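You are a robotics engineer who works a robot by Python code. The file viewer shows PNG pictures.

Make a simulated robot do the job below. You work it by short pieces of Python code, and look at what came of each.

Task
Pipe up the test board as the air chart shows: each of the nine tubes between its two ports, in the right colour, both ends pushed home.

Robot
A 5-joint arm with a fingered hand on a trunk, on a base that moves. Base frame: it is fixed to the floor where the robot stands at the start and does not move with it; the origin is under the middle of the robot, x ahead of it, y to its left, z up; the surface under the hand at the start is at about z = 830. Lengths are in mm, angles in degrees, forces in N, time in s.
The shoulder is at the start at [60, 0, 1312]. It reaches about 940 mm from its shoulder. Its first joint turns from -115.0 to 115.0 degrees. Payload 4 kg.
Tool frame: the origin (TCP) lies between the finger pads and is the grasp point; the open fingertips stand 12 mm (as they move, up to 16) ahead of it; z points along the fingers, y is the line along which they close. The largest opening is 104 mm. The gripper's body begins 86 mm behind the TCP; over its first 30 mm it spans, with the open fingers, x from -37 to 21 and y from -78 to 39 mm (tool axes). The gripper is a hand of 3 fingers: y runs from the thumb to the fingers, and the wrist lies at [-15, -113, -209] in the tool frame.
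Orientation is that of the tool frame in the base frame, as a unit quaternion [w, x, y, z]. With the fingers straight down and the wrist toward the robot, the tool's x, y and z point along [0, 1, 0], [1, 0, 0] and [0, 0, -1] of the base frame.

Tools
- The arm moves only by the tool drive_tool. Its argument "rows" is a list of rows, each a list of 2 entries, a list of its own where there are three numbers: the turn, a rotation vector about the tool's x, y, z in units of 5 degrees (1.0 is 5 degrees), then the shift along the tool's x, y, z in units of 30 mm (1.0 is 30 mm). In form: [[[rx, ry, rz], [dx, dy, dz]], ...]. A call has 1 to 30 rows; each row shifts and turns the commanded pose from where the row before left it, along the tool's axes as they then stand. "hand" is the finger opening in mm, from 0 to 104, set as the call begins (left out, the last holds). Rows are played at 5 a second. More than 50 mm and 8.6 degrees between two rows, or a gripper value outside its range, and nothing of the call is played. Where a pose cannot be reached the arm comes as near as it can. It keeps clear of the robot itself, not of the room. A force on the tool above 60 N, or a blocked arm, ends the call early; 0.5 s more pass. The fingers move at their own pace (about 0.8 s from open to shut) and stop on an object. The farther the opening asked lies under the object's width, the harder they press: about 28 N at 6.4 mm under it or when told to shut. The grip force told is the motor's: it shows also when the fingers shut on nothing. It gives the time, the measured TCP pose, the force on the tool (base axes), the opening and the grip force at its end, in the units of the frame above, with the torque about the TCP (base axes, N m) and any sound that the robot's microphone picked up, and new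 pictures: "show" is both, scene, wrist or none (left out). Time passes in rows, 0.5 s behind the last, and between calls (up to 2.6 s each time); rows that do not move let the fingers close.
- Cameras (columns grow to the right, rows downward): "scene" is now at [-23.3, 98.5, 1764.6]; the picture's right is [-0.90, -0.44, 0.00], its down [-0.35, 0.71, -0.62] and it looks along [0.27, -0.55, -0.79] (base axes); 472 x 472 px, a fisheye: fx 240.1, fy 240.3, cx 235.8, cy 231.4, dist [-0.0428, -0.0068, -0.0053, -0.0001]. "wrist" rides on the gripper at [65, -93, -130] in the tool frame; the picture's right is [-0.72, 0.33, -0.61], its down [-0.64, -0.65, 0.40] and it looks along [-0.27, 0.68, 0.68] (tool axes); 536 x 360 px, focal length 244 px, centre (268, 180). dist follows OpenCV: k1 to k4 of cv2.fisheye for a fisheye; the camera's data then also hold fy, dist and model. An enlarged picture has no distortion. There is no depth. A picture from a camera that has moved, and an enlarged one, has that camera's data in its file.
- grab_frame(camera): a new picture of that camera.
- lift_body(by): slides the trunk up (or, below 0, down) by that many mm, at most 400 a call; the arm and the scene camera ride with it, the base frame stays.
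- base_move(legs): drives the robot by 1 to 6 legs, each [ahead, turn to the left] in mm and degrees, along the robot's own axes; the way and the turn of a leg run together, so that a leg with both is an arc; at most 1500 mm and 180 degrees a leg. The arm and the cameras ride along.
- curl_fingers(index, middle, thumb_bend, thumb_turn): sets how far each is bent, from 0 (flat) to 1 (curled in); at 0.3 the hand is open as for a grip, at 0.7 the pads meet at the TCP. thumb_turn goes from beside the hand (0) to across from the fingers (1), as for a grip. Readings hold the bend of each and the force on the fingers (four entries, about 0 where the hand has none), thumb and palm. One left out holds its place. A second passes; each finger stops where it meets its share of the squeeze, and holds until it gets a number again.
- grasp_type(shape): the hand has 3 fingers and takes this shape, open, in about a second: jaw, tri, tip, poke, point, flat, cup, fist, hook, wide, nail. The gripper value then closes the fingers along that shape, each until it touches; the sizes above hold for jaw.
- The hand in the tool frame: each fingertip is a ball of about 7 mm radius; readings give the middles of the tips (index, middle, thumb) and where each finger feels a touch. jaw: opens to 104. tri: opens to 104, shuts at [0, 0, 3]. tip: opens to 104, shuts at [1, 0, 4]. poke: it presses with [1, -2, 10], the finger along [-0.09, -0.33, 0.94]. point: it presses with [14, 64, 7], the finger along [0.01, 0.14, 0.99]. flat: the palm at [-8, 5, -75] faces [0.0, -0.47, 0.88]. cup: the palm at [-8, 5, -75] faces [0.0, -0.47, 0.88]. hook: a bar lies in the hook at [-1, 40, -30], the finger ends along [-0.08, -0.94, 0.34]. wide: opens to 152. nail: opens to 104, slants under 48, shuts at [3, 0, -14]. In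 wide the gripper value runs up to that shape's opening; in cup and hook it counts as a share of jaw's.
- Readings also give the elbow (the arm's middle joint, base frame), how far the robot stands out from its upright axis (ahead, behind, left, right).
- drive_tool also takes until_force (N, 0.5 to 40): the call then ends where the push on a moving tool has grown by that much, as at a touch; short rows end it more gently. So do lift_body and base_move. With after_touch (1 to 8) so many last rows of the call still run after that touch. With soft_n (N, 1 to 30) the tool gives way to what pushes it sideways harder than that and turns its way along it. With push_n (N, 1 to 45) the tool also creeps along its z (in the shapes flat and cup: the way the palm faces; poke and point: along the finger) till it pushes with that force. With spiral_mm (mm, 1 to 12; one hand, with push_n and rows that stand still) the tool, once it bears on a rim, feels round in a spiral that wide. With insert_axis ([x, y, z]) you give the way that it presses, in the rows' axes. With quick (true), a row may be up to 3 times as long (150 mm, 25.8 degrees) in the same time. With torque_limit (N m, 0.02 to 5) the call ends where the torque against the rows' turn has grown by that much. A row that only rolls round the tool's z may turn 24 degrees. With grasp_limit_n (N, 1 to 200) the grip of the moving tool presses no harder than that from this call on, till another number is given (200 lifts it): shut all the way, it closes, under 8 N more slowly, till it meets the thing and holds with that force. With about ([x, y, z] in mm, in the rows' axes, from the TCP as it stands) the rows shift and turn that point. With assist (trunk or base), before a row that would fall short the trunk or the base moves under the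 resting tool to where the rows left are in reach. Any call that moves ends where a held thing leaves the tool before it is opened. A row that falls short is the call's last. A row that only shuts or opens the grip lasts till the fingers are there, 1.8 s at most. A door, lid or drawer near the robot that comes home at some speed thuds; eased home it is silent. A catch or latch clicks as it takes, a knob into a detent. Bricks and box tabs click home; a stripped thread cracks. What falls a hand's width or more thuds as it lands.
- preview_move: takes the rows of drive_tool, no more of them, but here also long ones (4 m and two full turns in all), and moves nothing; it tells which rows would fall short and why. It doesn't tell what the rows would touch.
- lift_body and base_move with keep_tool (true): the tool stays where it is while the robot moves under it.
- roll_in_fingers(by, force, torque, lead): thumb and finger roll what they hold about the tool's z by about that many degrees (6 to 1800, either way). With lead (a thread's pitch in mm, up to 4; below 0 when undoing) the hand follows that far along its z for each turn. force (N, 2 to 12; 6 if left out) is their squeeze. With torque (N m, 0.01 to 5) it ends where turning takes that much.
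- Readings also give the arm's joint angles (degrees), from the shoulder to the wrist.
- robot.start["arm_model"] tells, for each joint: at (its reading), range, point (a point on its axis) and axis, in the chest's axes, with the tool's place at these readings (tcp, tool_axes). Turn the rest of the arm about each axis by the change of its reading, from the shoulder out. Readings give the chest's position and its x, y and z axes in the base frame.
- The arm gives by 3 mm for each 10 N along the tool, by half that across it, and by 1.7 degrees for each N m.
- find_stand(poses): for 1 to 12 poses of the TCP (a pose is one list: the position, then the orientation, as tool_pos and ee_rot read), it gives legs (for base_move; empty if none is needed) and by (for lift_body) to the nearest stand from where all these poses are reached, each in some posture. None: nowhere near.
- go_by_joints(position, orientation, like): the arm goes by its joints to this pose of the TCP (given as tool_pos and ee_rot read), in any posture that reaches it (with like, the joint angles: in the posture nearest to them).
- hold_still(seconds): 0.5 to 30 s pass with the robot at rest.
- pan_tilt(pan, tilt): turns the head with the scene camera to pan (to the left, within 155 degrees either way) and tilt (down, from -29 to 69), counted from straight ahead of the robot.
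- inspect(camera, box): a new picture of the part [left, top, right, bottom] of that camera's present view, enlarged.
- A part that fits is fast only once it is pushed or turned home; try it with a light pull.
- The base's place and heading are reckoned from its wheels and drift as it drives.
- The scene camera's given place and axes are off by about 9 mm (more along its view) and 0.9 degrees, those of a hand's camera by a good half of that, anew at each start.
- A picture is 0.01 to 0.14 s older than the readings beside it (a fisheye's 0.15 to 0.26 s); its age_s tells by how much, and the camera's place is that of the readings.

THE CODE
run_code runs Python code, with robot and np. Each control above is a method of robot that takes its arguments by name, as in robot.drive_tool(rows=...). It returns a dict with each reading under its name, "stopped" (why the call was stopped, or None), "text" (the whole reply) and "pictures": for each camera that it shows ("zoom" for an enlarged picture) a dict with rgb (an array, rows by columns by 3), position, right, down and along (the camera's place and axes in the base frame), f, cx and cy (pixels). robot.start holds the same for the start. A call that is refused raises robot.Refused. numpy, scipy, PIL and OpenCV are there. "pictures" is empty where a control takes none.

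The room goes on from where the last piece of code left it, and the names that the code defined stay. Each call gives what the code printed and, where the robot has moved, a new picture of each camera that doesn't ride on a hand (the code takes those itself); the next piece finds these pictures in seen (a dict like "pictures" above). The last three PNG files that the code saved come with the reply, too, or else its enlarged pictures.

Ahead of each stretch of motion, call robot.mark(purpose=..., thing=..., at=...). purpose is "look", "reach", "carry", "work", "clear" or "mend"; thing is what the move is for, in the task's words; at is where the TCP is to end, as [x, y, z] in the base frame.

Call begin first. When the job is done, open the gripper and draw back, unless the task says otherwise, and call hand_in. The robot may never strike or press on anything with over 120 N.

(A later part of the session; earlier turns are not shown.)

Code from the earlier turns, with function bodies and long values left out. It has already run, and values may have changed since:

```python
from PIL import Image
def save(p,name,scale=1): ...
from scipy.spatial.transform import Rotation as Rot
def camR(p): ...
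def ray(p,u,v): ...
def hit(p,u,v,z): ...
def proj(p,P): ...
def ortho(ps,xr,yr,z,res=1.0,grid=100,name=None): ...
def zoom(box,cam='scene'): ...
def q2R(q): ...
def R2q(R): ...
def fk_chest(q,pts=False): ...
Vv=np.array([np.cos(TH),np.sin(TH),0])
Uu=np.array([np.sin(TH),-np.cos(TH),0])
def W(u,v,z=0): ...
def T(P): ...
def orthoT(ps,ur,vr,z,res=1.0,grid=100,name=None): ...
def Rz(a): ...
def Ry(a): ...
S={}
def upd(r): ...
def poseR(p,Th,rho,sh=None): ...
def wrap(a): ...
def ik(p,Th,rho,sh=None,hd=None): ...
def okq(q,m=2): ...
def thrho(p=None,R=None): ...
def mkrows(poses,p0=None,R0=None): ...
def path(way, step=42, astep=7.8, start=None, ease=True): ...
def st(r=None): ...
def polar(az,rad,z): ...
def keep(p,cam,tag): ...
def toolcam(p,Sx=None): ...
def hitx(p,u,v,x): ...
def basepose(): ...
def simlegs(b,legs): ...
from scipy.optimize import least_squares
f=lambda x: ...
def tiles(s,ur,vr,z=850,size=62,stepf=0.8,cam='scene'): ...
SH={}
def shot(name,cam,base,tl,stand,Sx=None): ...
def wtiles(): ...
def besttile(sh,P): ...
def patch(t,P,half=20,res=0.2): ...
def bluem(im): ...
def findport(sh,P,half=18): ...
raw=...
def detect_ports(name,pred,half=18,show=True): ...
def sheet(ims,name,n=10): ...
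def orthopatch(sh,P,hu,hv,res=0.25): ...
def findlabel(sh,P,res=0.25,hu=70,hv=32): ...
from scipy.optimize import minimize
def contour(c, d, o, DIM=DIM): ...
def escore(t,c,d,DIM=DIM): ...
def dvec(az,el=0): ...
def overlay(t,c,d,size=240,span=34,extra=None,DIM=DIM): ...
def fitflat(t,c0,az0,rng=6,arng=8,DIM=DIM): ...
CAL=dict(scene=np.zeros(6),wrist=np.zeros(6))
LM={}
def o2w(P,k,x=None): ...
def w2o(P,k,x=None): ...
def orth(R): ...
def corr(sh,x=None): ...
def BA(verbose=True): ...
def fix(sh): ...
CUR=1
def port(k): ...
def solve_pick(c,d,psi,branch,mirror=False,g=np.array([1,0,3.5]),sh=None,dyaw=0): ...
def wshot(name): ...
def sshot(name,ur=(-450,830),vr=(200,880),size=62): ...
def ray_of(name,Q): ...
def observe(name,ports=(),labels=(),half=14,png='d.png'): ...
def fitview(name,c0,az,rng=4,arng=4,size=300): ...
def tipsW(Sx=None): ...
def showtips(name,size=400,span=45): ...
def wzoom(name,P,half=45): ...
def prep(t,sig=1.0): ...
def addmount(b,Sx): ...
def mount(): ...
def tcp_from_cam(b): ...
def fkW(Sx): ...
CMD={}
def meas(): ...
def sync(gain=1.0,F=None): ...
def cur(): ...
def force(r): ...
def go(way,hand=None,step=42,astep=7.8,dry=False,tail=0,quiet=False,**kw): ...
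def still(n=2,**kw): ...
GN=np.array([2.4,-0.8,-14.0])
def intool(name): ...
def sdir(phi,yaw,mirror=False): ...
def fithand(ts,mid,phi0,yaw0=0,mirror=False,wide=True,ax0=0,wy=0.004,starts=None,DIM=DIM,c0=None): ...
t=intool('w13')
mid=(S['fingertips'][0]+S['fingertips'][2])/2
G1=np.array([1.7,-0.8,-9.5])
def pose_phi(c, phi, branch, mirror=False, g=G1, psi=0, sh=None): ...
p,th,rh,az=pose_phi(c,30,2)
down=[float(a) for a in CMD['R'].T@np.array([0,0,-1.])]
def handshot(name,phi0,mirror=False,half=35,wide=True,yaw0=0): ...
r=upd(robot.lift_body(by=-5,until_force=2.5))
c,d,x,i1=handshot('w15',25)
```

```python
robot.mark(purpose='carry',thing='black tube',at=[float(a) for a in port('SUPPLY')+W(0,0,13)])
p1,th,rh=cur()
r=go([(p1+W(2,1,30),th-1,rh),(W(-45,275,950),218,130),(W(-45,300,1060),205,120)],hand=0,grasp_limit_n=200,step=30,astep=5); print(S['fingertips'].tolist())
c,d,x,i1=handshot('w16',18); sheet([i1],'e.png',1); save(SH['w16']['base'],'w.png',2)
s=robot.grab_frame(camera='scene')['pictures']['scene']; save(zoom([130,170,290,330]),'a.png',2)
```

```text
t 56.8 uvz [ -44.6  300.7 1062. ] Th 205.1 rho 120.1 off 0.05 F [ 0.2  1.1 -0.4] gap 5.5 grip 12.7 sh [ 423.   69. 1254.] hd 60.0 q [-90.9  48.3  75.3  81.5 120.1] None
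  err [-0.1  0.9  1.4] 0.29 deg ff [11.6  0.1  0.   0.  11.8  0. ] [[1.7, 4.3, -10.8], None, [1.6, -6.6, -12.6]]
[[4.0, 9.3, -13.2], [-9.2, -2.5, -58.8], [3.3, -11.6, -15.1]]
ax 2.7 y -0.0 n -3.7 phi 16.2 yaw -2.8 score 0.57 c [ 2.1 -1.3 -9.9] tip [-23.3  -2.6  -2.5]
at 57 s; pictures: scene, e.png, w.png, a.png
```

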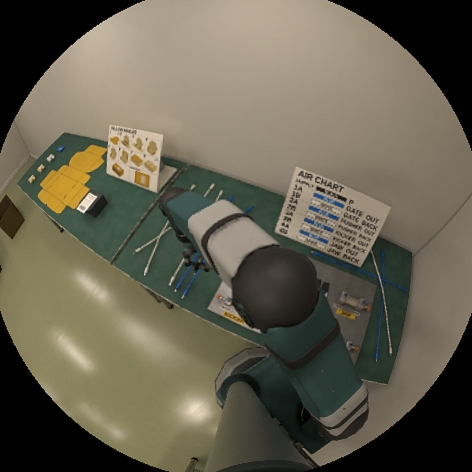

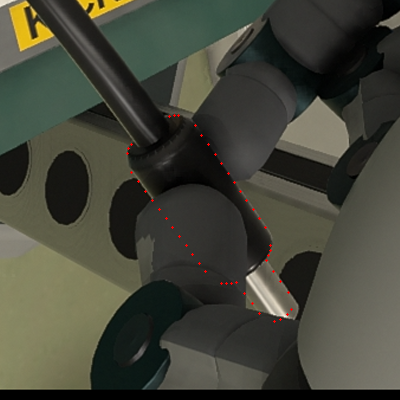

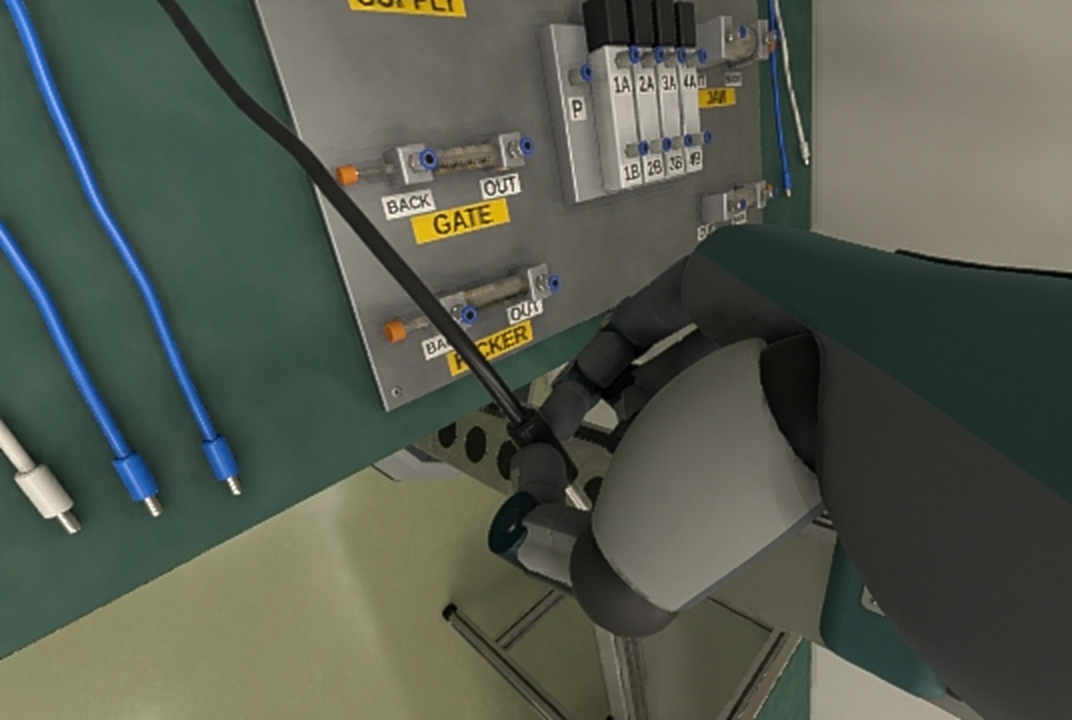

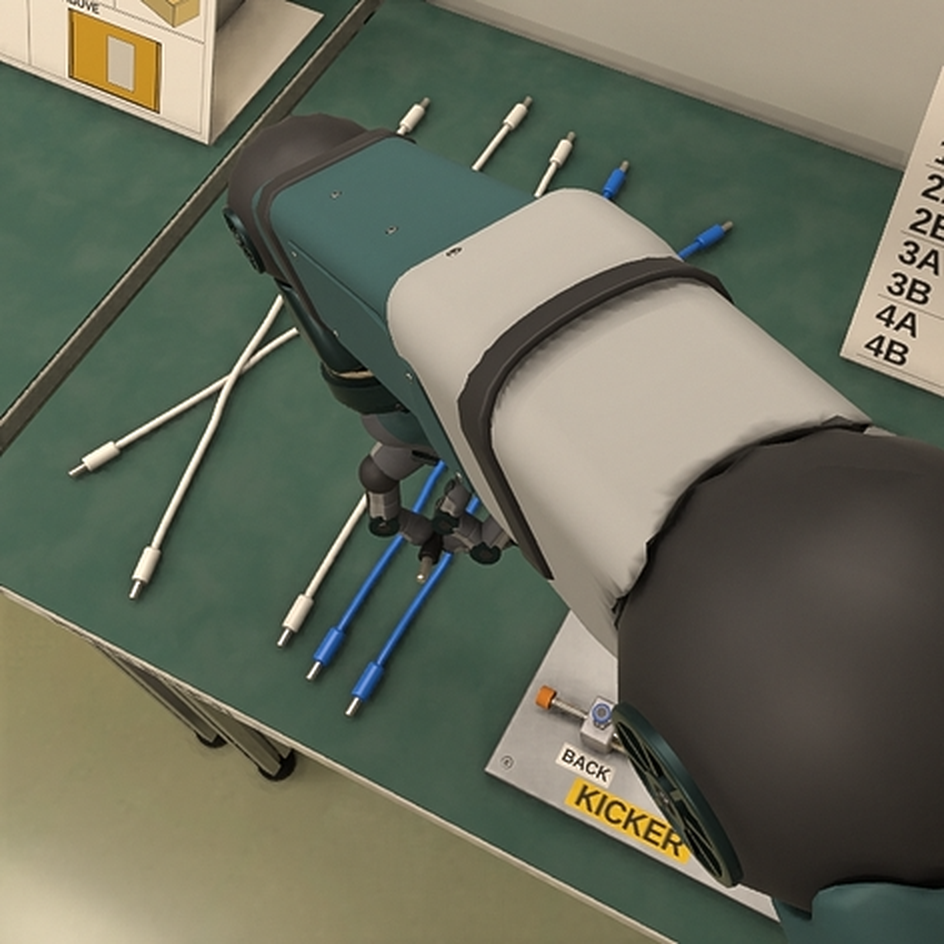

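```python
r=go([(W(-20,300,1120),180,100),(W(30,330,1150),135,84)],step=30,astep=5); print(S['fingertips'].tolist())
c,d,x,i1=handshot('w17',16); sheet([i1],'e.png',1); save(SH['w17']['base'],'w.png',2)
save(zoom([150,140,320,310]),'a.png',2)
```

```text
t 60.9 uvz [  31.4  329.  1150.8] Th 134.9 rho 84.0 off 0.24 F [-0.4 -0.3  0. ] gap 5.7 grip 12.7 sh [ 423.   69. 1254.] hd 60.0 q [-81.9   6.3 141.4 -12.8  84.1] None
  err [ 0.5 -1.2  0.2] 0.17 deg ff [11.7  0.   0.1  0.  11.4  0.1] [[1.6, 4.4, -10.3], None, [1.5, -7.0, -12.7]]
[[4.0, 9.3, -13.2], [-9.2, -2.5, -58.8], [2.9, -10.9, -14.8]]
ax 2.4 y -0.2 n -5.0 phi 6.0 yaw 0.7 score 0.80 c [ 1.5 -0.9 -8.8] tip [-24.8  -0.6  -6. ]
at 61 s; pictures: scene, e.png, w.png, a.png
```

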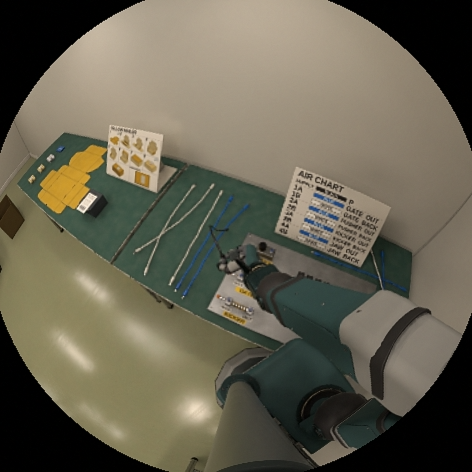

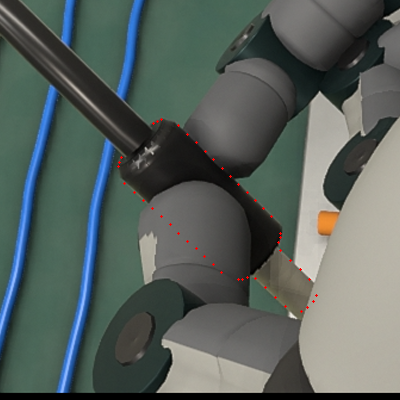

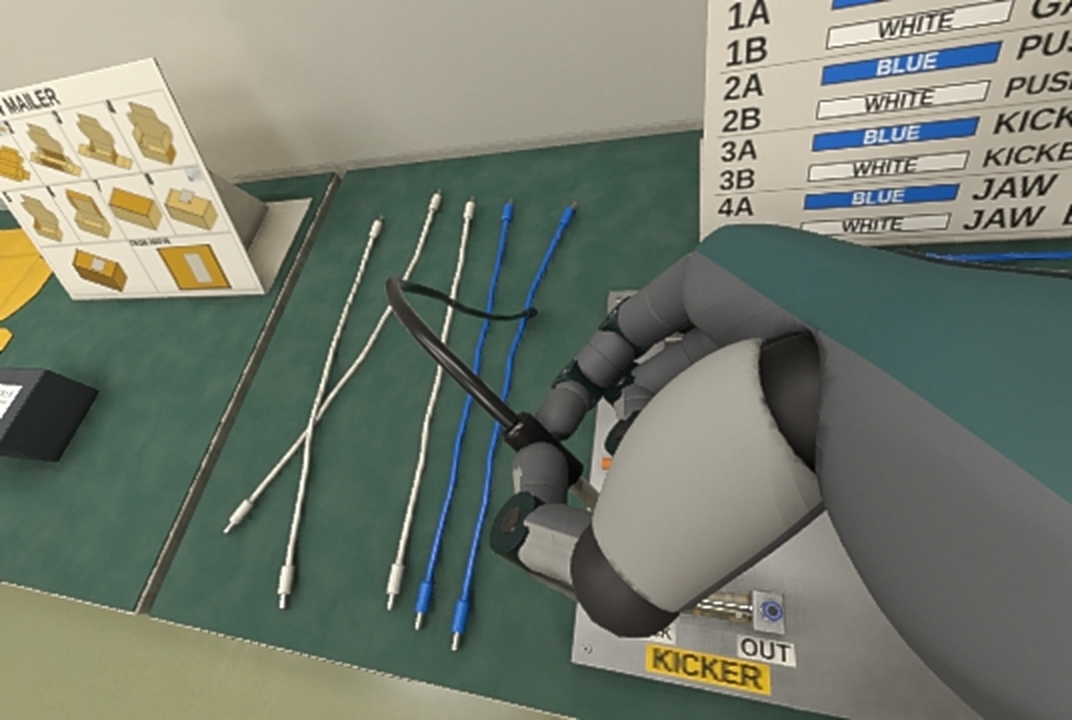

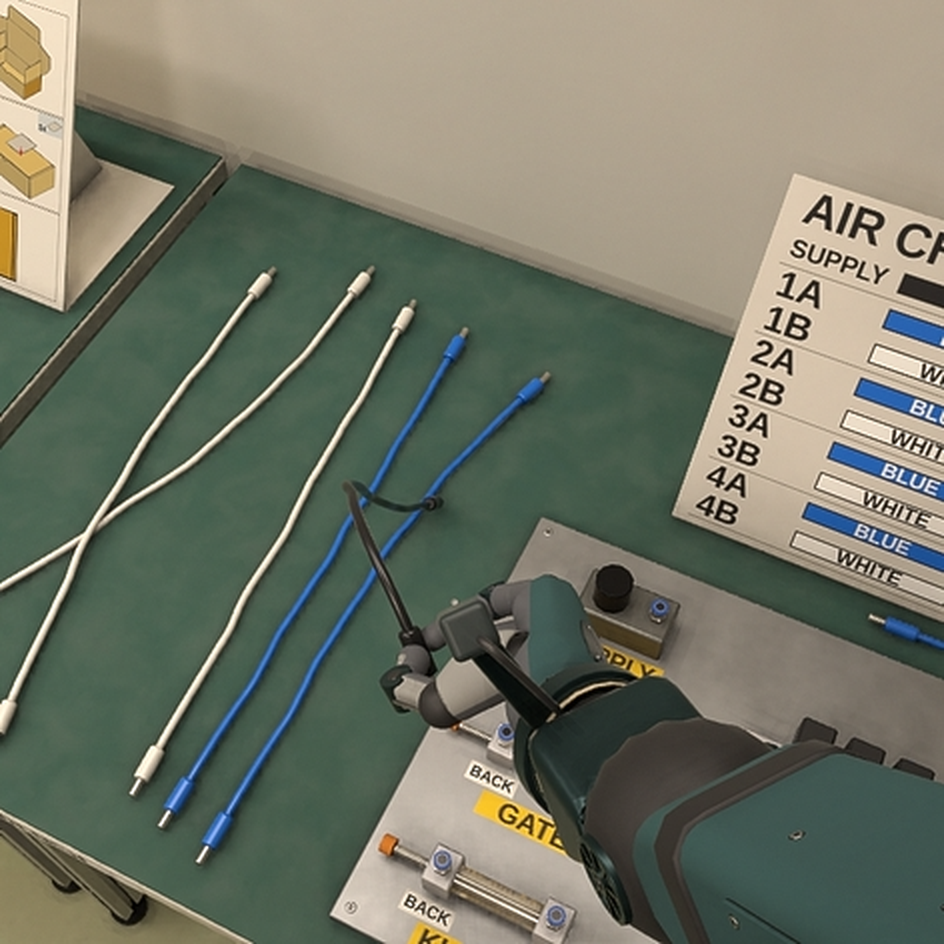

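```python
s=robot.grab_frame(camera='scene')['pictures']['scene']
f2=fix(SH['s2'])
# plan views at the heights of the parts
ims=[orthoT(f2['tiles'],(0,620),(240,620),z,0.5,grid=50) for z in (841,882)]
Image.fromarray(ims[0]).save('o.png'); Image.fromarray(ims[1]).save('o2.png')
for k in raw: print(k,T(port(k)).round(1))
```

```text
SUPPLY [119.5 550.8 892.2]
P [226.3 460.8 876.1]
1A [260.2 466.7 900. ]
2A [296.3 466.6 900. ]
3A [332.3 466.6 900. ]
4A [368.2 466.5 900. ]
1B [260.2 394.7 900. ]
2B [296.1 394.7 900. ]
3B [332.2 394.5 900. ]
4B [368.1 394.4 900. ]
GB [ 54.2 409.6 885.7]
GO [139.8 409.5 885.7]
KB [ 54.3 306.2 885.7]
KO [140.1 306.1 885.7]
JO [458.1 494.1 891.9]
JB [543.4 493.2 891.9]
PO [453.6 315.  891.9]
PB [539.5 314.9 891.9]
at 61 s; pictures: o.png, o2.png
```

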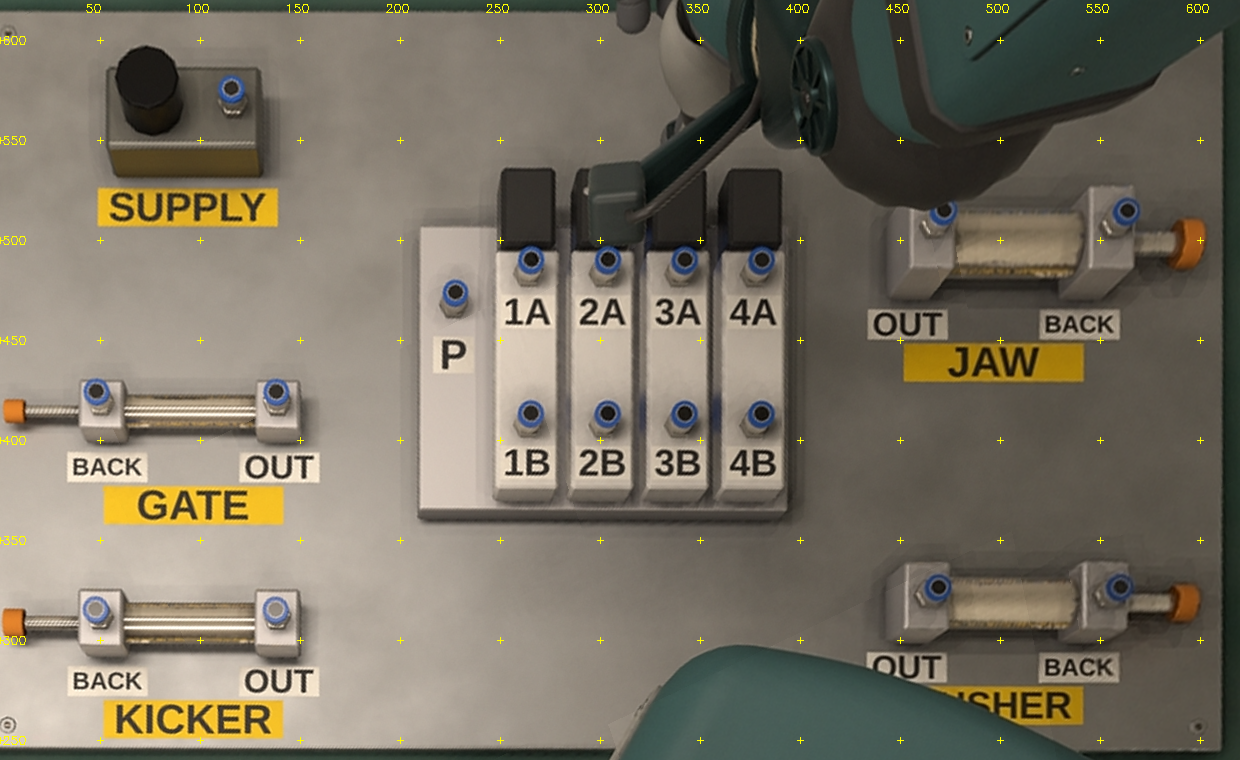

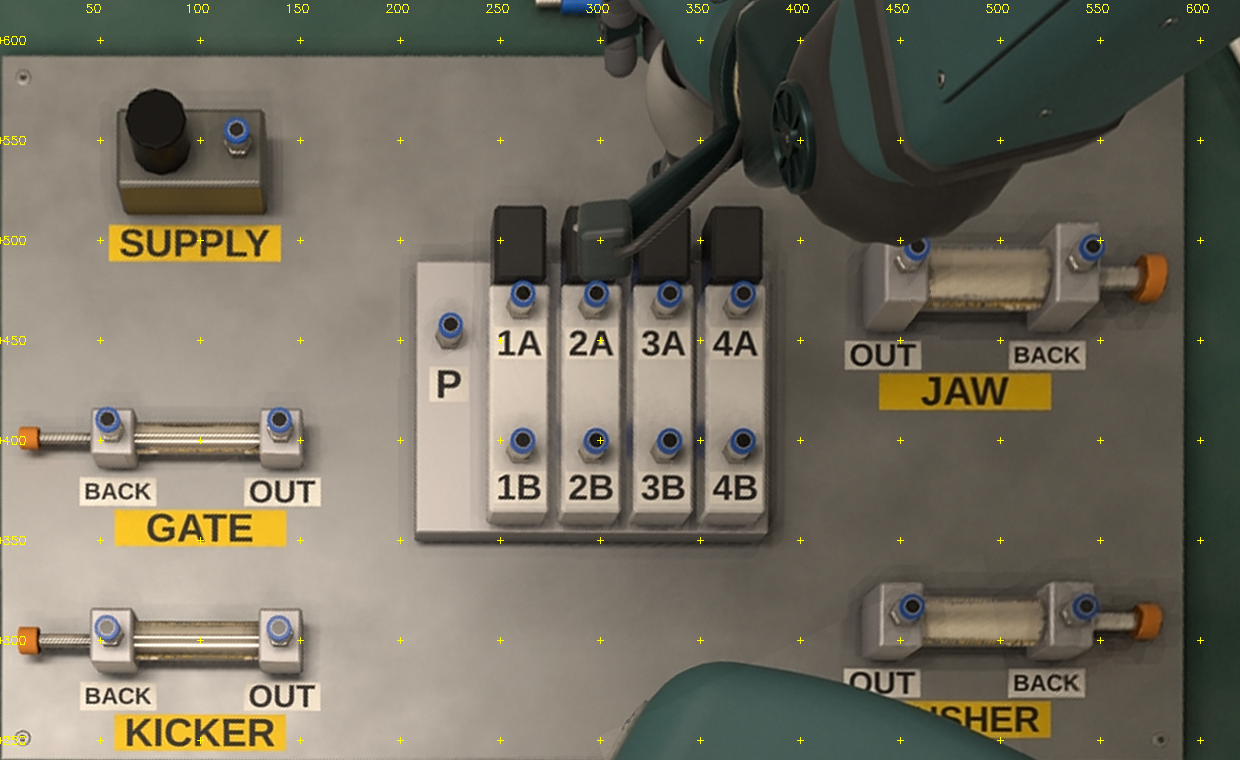

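```python
def toB(P,k=None):
    k=CUR if k is None else k; return T(w2o(o2w(P,k),1))
def fromB(b,k=None):
    k=CUR if k is None else k; b=np.asarray(b,float); return w2o(o2w(b[...,:1]*Uu+b[...,1:2]*Vv+b[...,2:3]*np.array([0,0,1.]),1),k)
PB={k:T(w2o(LM[k],1)) for k in raw}
BOX={'table':(-470,810,205,875,800,831.5),'board':(-7,610,247,615,831,841),'mbase':(209,390,359,497,841,857),'valves':(245,383,361,479,841,881),'solen':(247,382,479,512,841,895),
 'supply':(59,132,532,569,841,873),'gate':(2,151,399,421,841,867),'kicker':(2,151,295,317,841,867),'jaw':(445,590,479,509,841,874),'pusher':(441,586,300,330,841,874),'wallR':(825,900,-500,900,0,2000),'wallB':(-1000,900,880,950,0,2000)}
for i in range(8): BOX['chart%d'%i]=(95,512,660+i*12,860,831,831+(i+1)*36)
PLUG=set()
def cyls(skip=()):
    c={'knob':(80,551,15,907)}
    for k,p in PB.items():
        if k not in skip: c[k]=(p[0],p[1],7,p[2]+(70 if k in PLUG else 0))
    return c
def caps(pts):
    out=[]
    for (a,ra),(b,rb) in zip(pts[:-1],pts[1:]):
        n=max(2,int(np.linalg.norm(np.subtract(a,b))/6))
        for t in np.linspace(0,1,n): out.append(np.r_[np.array(a)*(1-t)+np.array(b)*t,ra*(1-t)+rb*t])
    return out
BODY=[('palm',caps([((8,24,-79),14),((0,10,-110),21)])+caps([((-12,24,-79),14),((-15,10,-105),21)])+caps([((-8,-10,-100),27),((-12,-45,-112),28)])),
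 ('wrist',caps([((-15,-45,-120),32),((-15,-71,-153),38),((-15,-113,-209),47)])),('cam',caps([((66,-96,-135),19),((40,-90,-150),10),((10,-85,-165),10)]))]
def handspheres(shape='nail',op=0):
    e=op/2
    if shape=='nail':
        f=[('index',caps([((3,9+e,-13),7),((4,28+e,-23),9),((6,39+e*.6,-45),9.5),((8,24,-79),12)])),('middle',caps([((-9,-2,-58),7),((-10,5,-36),9),((-12,25,-42),9.5),((-12,22,-79),12)])),
           ('thumb',caps([((3,-12-e,-15),8),((1,-33-e,-22),11),((0,-42-e*.6,-55),14),((0,-32,-90),21)]))]
    else:
        f=[('index',caps([((6,13+e,3),7),((7,19+e,-20),9),((8,29+e*.7,-43),9.5),((8,24,-79),12)])),('middle',caps([((-11,13+e,3),7),((-11,19+e,-20),9),((-12,29+e*.7,-43),9.5),((-12,22,-79),12)])),
           ('thumb',caps([((0,-14-e,2),8),((0,-27-e,-23),11),((0,-38-e*.6,-55),14),((0,-32,-90),21)]))]
    names=[];sp=[]
    for n,l in f+BODY: names+=[n]*len(l); sp+=l
    return names,np.array(sp)
def clear(p,R,shape='nail',op=0,skip=(),k=None,top=3,sh=None):
    names,sp=handspheres(shape,op); Pw=p+sp[:,:3]@R.T; rad=sp[:,3]
    P=toB(Pw,k); out={}
    for n,b in BOX.items():
        lo=np.array(b[0::2]);hi=np.array(b[1::2]); q=np.maximum(lo-P,P-hi); d=np.linalg.norm(np.maximum(q,0),axis=1)+np.minimum(q.max(1),0)-rad; i=d.argmin(); out[(names[i],n)]=d[i]
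    for n,(u,v,r_,z) in cyls(skip).items():
        q=np.c_[np.hypot(P[:,0]-u,P[:,1]-v)-r_,P[:,2]-z]; d=np.linalg.norm(np.maximum(q,0),axis=1)+np.minimum(q.max(1),0)-rad; i=d.argmin(); out[(names[i],n)]=d[i]
    return [(a+'-'+b,round(float(d),1)) for (a,b),d in sorted(out.items(),key=lambda x:x[1])[:top]]
def pose_ins(P,sv,g,sh=None):
    # hand pose with sv straight down and tool point g at P
    mir=sv[0]>0
    def f(x):
        R=poseR(x[2:],x[0],x[1],sh)[0]; return np.r_[(R@sv)[:2]*100,x[2:]+R@g-P]
    x=least_squares(f,np.r_[105,-80 if mir else 80,P]).x; return x[2:],x[0],x[1]
for phi in (0,5,10,15,20):
    p,th,rh=pose_ins(port('SUPPLY')+W(0,0,13),sdir(phi,0),G1); print(phi,round(th,1),round(rh,1),ik(p,th,rh).round(0),clear(p,poseR(p,th,rh)[0],skip=['SUPPLY']))
```

```text
0 90.0 90.0 [-59.  85. 101. -96.  90.] [('wrist-valves', -39.5), ('wrist-1B', -34.9), ('wrist-P', -17.6)]
5 94.0 87.0 [-59.  82. 104. -92.  87.] [('wrist-1B', -34.4), ('wrist-valves', -22.0), ('wrist-P', -8.6)]
10 98.0 83.9 [-59.  79. 106. -88.  84.] [('wrist-1B', -22.2), ('wrist-valves', -4.9), ('wrist-2B', -0.8)]
15 101.9 80.8 [-59.  76. 109. -83.  81.] [('wrist-1B', -7.2), ('wrist-2B', 9.6), ('wrist-valves', 10.1)]
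20 105.9 77.6 [-59.  74. 111. -78.  78.] [('wrist-1B', 7.9), ('thumb-knob', 18.5), ('wrist-1A', 18.7)]
at 61 s; pictures: none, as the robot has not moved
```

```python
def snap(name,cam,box=None):
    b=robot.grab_frame(camera=cam)['pictures'][cam]; tl=[zoom(box,cam)] if box is not None else []
    shot(name,cam,b,tl,CUR); f=fix(SH[name]); return f['tiles'][0] if tl else f['base']
def tri(*obs):
    A=np.zeros((3,3)); b=np.zeros(3)
    for t,(u,v) in obs:
        d=ray(t,u,v); M=np.eye(3)-np.outer(d,d); A+=M; b+=M@t['position']
    P=np.linalg.solve(A,b); return P,[round(float(np.linalg.norm(np.cross(P-t['position'],ray(t,*q)))),1) for t,q in obs]
a=snap('t1','scene',[150,140,320,310]); w=fix(SH['w17'])['base']
for n,qa,qw in [('end',(433,503),(530,313)),('kink',(348,487),(392,285)),('grip',(410,637),(522,422))]:
    P,e=tri((a,np.array(qa)/2),(w,np.array(qw)/2)); print(n,T(P).round(0),e)
r=upd(robot.hold_still(seconds=2))
c,d,x,i1=handshot('w18',6); sheet([i1],'e.png',1)
a=snap('t2','scene',[200,212,255,280]); save(a,'a.png',2)
```

```text
end [-91. 577. 859.] [0.5, 0.5]
kink [ -50.  407. 1146.] [1.5, 1.5]
grip [  26.  339. 1153.] [1.7, 1.7]
ax 2.1 y -0.3 n -5.2 phi 4.5 yaw -0.6 score 0.80 c [ 1.8 -1.1 -8.7] tip [-24.7  -1.4  -6.6]
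at 63 s; pictures: scene, e.png, a.png
```

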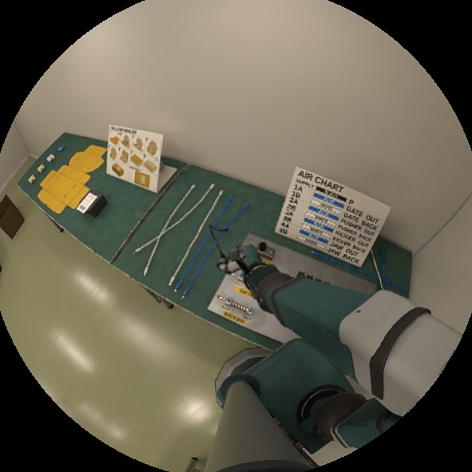

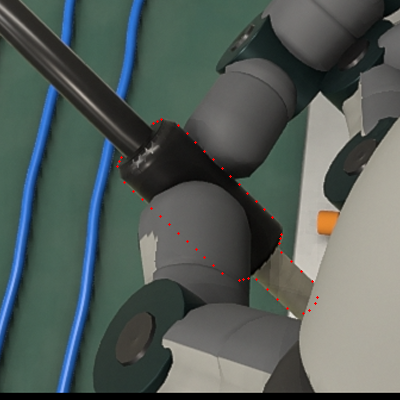

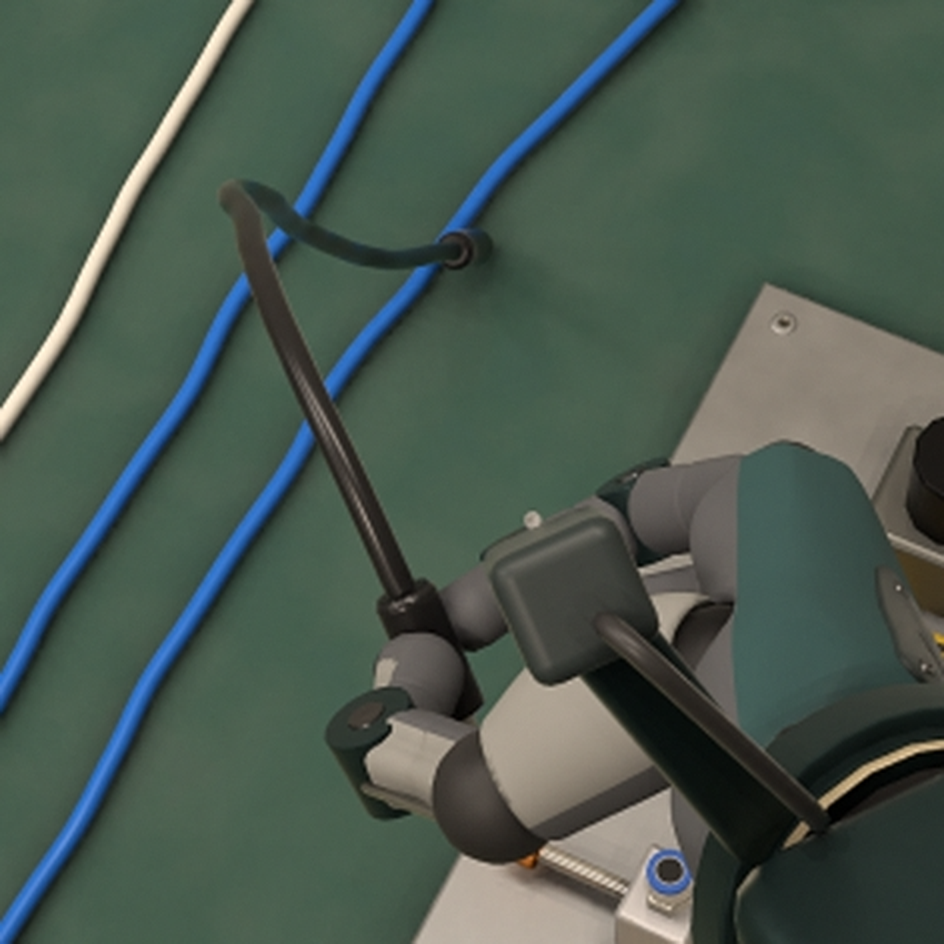

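```python
p,th,rh=pose_ins(port('SUPPLY')+W(0,0,13),sdir(21,0),G1); print(T(p),th,rh)
r=go([(W(-10,340,1200),138,86),(W(-95,360,1195),142,88),(W(-80,375,1125),138,86),(W(30,470,1030),120,80),(p+W(0,-8,52),th,rh)],step=26,astep=5); print(S['fingertips'].tolist())
c,d,x,i1=handshot('w19',4); sheet([i1],'e.png',1); save(SH['w19']['base'],'w.png',2)
a=snap('t2','scene',[140,170,290,320]); save(a,'a.png',2)
```

```text
[112.1551483  554.69540511 900.2297002 ] 106.63079783922055 76.99190267712811
t 67.8 uvz [113.  547.7 950.9] Th 106.4 rho 77.0 off 0.35 F [-0.1  0.1  0. ] gap 4.3 grip 13.1 sh [ 423.   69. 1254.] hd 60.0 q [-59.1  64.5 118.2 -76.2  77.1] None
  err [-0.3  1.1 -1.7] 0.21 deg ff [11.9  0.   0.   0.  12.1  0.1] [[3.3, 3.8, -8.7], None, [0.7, -6.8, -9.3]]
[[4.5, 8.6, -14.1], [-9.2, -2.5, -58.8], [2.7, -12.6, -13.3]]
ax 0.4 y 1.0 n -7.5 phi -13.0 yaw -3.7 score 0.81 c [ 1.5 -1.  -6.5] tip [-24.3  -2.7 -12.4]
at 72 s; pictures: scene, e.png, w.png, a.png
```

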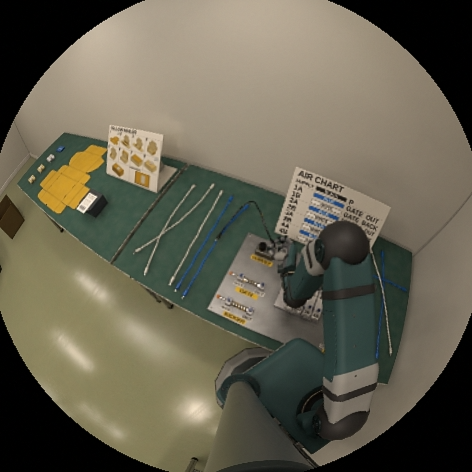

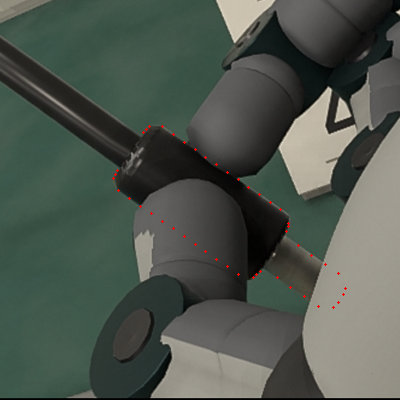

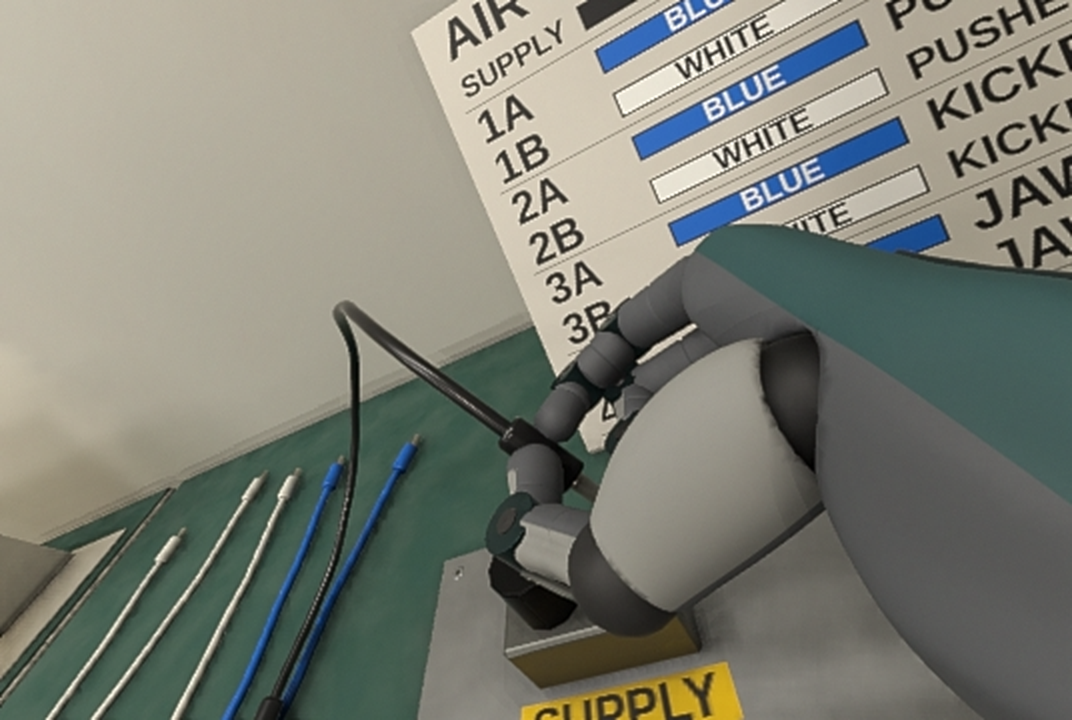

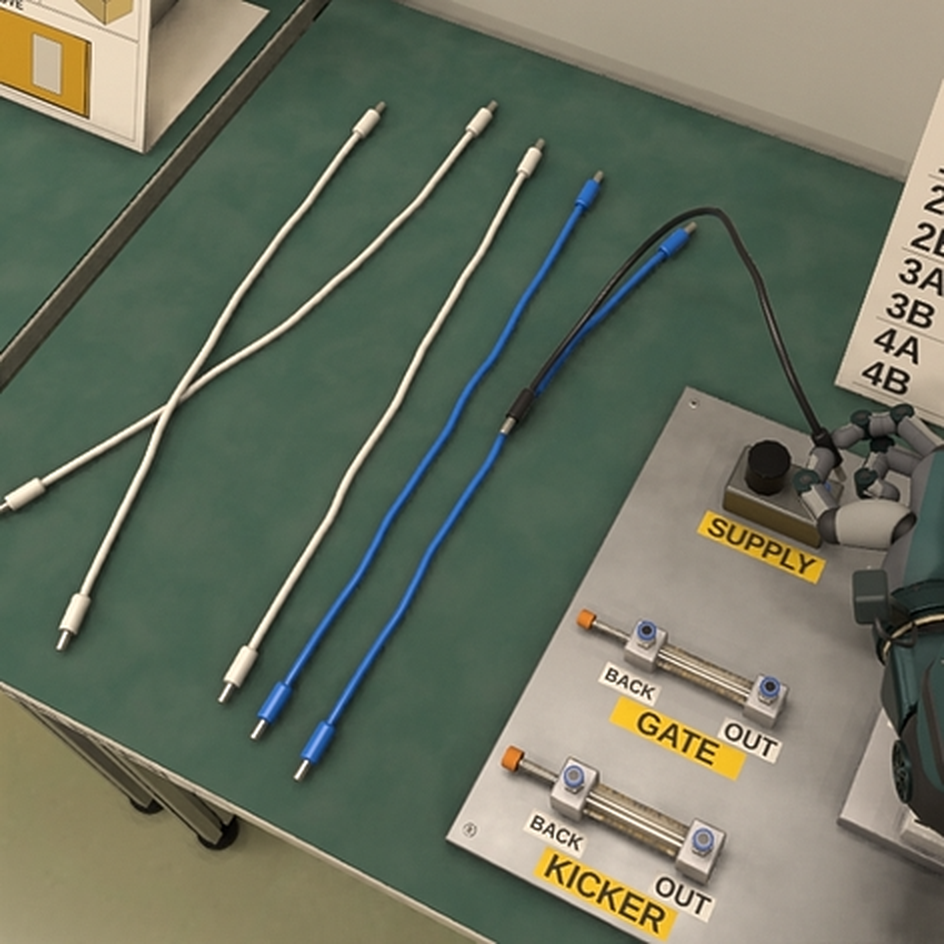

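```python
_=orthoT(f2['tiles'],(-400,100),(150,350),831.5,0.5,grid=50,name='o.png')
R_=poseR(W(-50,165,845),203,152)[0]; print(T(R_@sdir(-10,0)).round(2),T(R_[:,1]).round(2))
pe=W(-52,168,846)-R_@np.array([1.5,-1,-7])
way=[(W(50,430,1000),135,90),(W(-35,270,930),180,128),(pe+W(0,8,14),200,149),(pe,203,152)]
Z=go(way,dry=True,step=30,astep=6)
for z in Z[::2]: print(T(z[:3]).round(0),clear(z[:3],poseR(z[:3],z[3],z[4])[0],top=1))
print(clear(pe,R_))
```

```text
[ 0.28 -0.9   0.34] [ 0.94  0.18 -0.28]
20 rows; q end [-108.2   66.5   82.3   54.2  152. ]
every row is in reach
[106. 536. 958.] [('index-knob', 57.0)]
[ 83. 492. 982.] [('index-knob', 80.8)]
[ 60. 449. 998.] [('index-knob', 105.8)]
[ 38. 409. 999.] [('index-GB', 107.8)]
[ 16. 372. 989.] [('index-GB', 94.3)]
[ -4. 337. 971.] [('index-GB', 88.1)]
[-23. 301. 949.] [('index-KB', 67.0)]
[-39. 258. 923.] [('index-kicker', 52.8)]
[-48. 211. 891.] [('index-board', 50.8)]
[-52. 171. 851.] [('index-table', 27.0)]
[('index-table', 24.0), ('index-board', 55.5), ('palm-kicker', 93.3)]
at 72 s; pictures: scene, o.png
```

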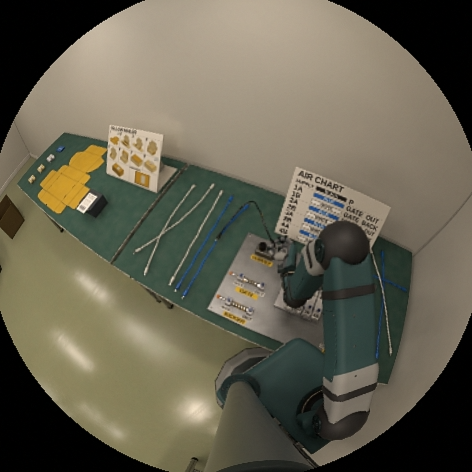

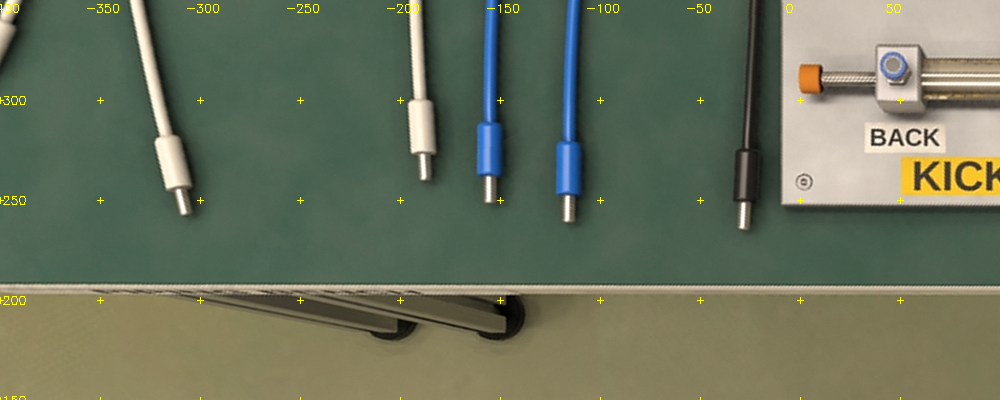

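```python
BOX['table']=(-470,810,207,875,800,831.5)
pe=W(-55,165,842)-poseR(W(-50,165,845),205,145)[0]@np.array([1.5,-1,-7])
robot.mark(purpose='mend',thing='black tube',at=[float(a) for a in pe])
way=[(W(50,430,1000),135,90),(W(-35,270,930),180,125),(pe+W(0,8,14),202,143),(pe,205,145)]
r=go(way,step=28,astep=6); print(S['fingertips'].tolist())
c,d,x,i1=handshot('w20',-5); sheet([i1],'e.png',1); save(SH['w20']['base'],'w.png',2); print(T(S['R']@d).round(2))
a=snap('t2','scene',[130,180,290,340]); save(a,'a.png',2)
```

```text
t 73.1 uvz [ 68.6 467.3 993.9] Th 125.9 rho 85.3 off 0.00 F [-0.4 -0.7  0.2] gap 0.2 grip 28.2 sh [ 423.   69. 1254.] hd 60.0 q [-67.5  44.3 130.2 -48.6  85.3] stopped in row 6: the held thing left the tool; the commanded pose is now the measured one
  err [123.3 306.1 158. ] 74.87 deg ff [0.  0.  0.  0.  0.  0.1] 
[[5.1, 1.9, -15.2], [-9.2, -2.5, -58.8], [2.7, -5.6, -16.3]]
ax 0.6 y -0.5 n -2.5 phi 12.6 yaw 12.5 score 0.47 c [  3.9  -2.2 -13.2] tip [-21.4   3.5  -7.5]
[ 0.29 -0.17 -0.94]
at 73 s; pictures: scene, e.png, w.png, a.png
```

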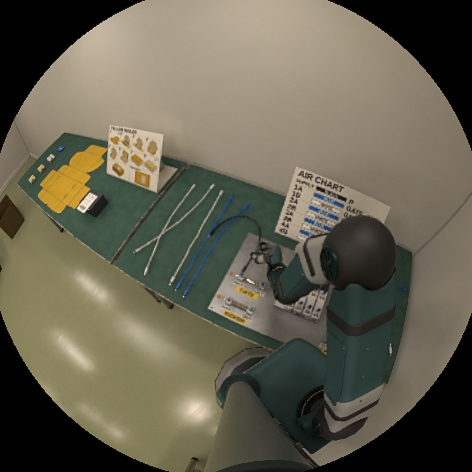

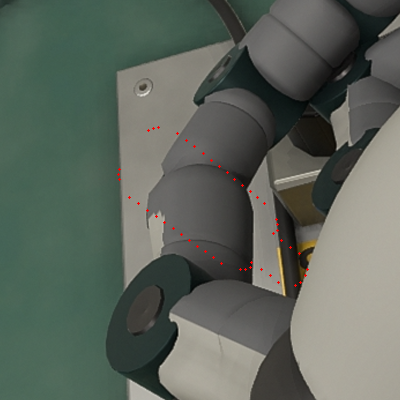

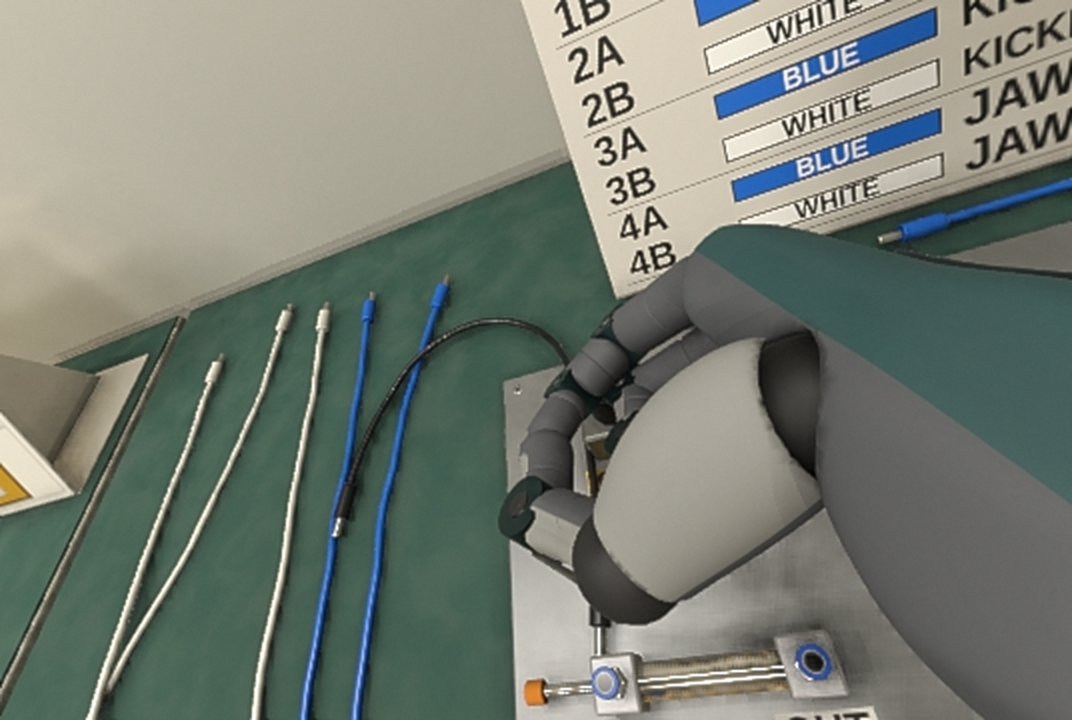

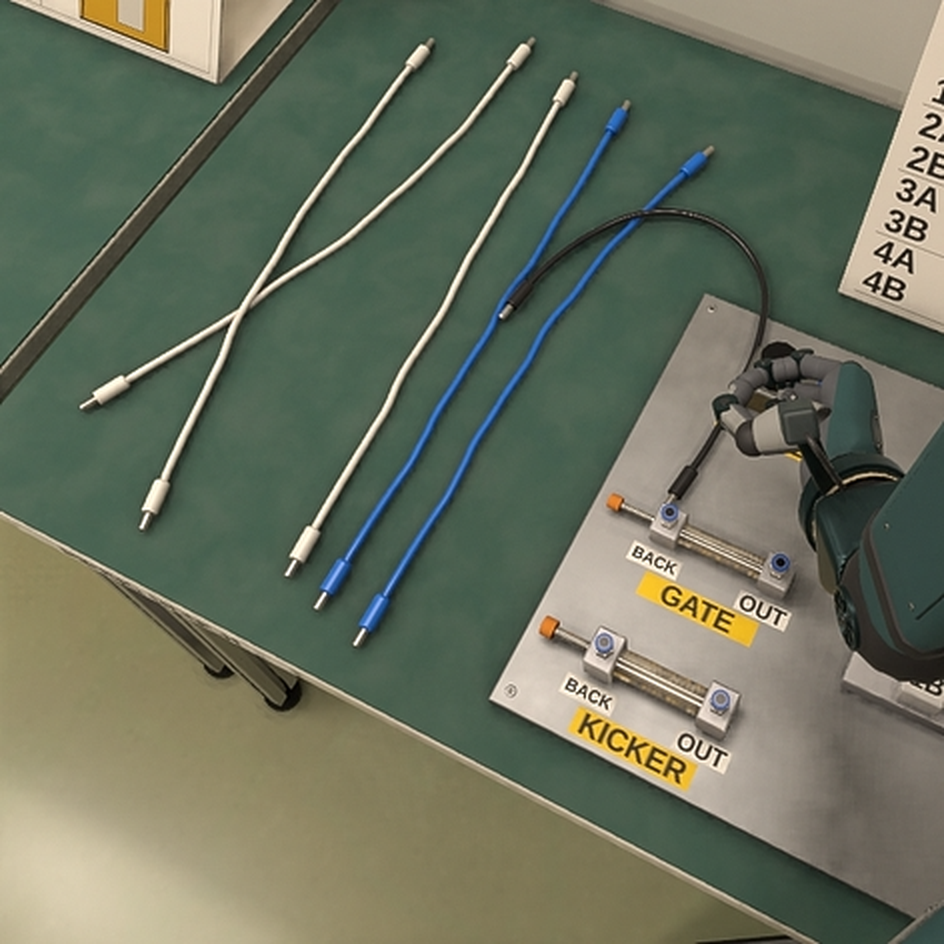

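```python
GJ=np.array([-4.0,-0.3,-0.3]); GJM=np.array([-1.0,-0.3,-0.5])
def ins_clear(k,rdeg,mirror,phi=21,dist=620,op=6):
    P=fromB(PB[k])+W(0,0,13); sh=P-W(dist*np.cos(np.radians(rdeg)),dist*np.sin(np.radians(rdeg))); sh[2]=1250
    p,th,rh=pose_ins(P,sdir(phi,0,mirror),GJM if mirror else GJ,sh)
    return clear(p,poseR(p,th,rh,sh)[0],'jaw',op,skip=[k],top=1)[0]
order=[('P','SUPPLY'),('1A','GO'),('3A','KO'),('2A','PO'),('4A','JO'),('1B','GB'),('3B','KB'),('2B','PB'),('4B','JB')]
rs=list(range(35,150,10)); print('r      ',rs)
PLUG.clear()
for a,b in order:
    for k in (a,b):
        for m in (False,True): print('%-6s'%k,'M' if m else 'N',[int(round(ins_clear(k,r_,m)[1])) for r_ in rs])
        PLUG.add(k)
PLUG.clear()
```

```text
r       [35, 45, 55, 65, 75, 85, 95, 105, 115, 125, 135, 145]
P      N [-4, -4, -6, -6, -4, -4, -8, -12, -12, -8, -11, -12]
P      M [7, 8, -10, -24, 1, 0, -1, -2, -6, -5, -2, -8]
SUPPLY N [-4, -4, -3, -2, 0, 1, 3, 5, -12, -35, -25, -1]
SUPPLY M [4, -2, -9, -10, -11, -11, -11, -8, -3, -1, -6, -13]
1A     N [-15, -10, -6, -2, 1, 3, 3, 3, 3, 3, 3, 3]
1A     M [3, 3, 2, -1, -7, -12, -15, -10, -6, -2, 0, 2]
GO     N [14, 16, 18, 17, 16, 17, 17, 17, 17, 10, 8, 6]
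GO     M [3, -1, 11, 17, 17, 17, 17, 17, 17, 17, 17, 17]
3A     N [8, 7, 7, 5, 4, 4, 3, 3, 3, 3, 3, 3]
3A     M [-14, -16, -20, -10, -1, 3, 4, 4, 5, 3, -5, 7]
KO     N [17, 18, 18, 18, 17, 17, 17, 17, 17, 17, 18, 18]
KO     M [18, 17, 17, 17, 17, 17, 17, 17, 17, 17, 17, 17]
2A     N [-24, -22, -1, -1, -4, -10, -13, -14, -8, -2, 3, 3]
2A     M [-11, -7, -10, -16, -14, -13, -10, -4, -1, 0, -4, -8]
PO     N [16, 16, 16, 16, 16, 16, 16, 16, 16, 16, 16, 16]
PO     M [16, 16, 16, 16, 16, 16, 16, 16, 16, 16, 16, 16]
4A     N [-9, -5, -1, 2, 4, 4, -1, -30, -33, -4, 3, 3]
4A     M [-15, -20, -20, -10, -14, -14, -10, -5, -2, -18, -11, 4]
JO     N [6, 10, 16, -1, -32, -32, -2, 16, 16, 16, 16, 16]
JO     M [-28, -31, -21, -21, -8, -9, -24, -14, -5, 2, 16, 16]
1B     N [-19, 6, 7, 5, 4, 4, 4, 4, 5, 8, 6, -28]
1B     M [-10, -15, -10, 9, 15, 12, 10, 9, 9, 8, 7, 7]
GB     N [17, 17, 17, 17, 14, 5, 6, -14, -35, -23, -21, -21]
GB     M [17, 17, 17, 17, 17, 17, 17, 17, 17, -6, -28, -29]
3B     N [8, 7, 7, 5, 4, 4, 4, 4, 5, -17, -40, -19]
3B     M [-14, -13, -20, -10, -1, 4, 4, 4, 5, 7, 7, -10]
KB     N [17, 17, 17, 17, 17, 17, 17, 9, -3, -15, -21, -22]
KB     M [18, 18, 17, 17, 17, 17, 17, 17, 17, 17, 17, 17]
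2B     N [-9, -5, -1, -1, -4, -10, -13, -14, -8, -2, -18, -40]
2B     M [-20, -5, -2, -8, -14, -14, -10, -5, -1, 0, -4, -8]
PB     N [16, 16, 16, 16, 16, 16, 16, 16, 16, 16, 16, 16]
PB     M [-25, -24, -15, -4, 9, 16, 16, 16, 16, 16, 16, 16]
4B     N [-9, -5, -1, 2, 4, -3, -13, -12, -23, -33, -13, -38]
4B     M [-15, -20, -20, -10, -14, -14, -10, -5, -1, 2, -8, -24]
JB     N [-6, -12, -45, -19, -31, -33, -2, 16, 16, 16, 16, 16]
JB     M [-29, -25, -15, -18, -18, -9, -24, -15, 9, 16, 16, 16]
at 73 s; pictures: none, as the robot has not moved
```

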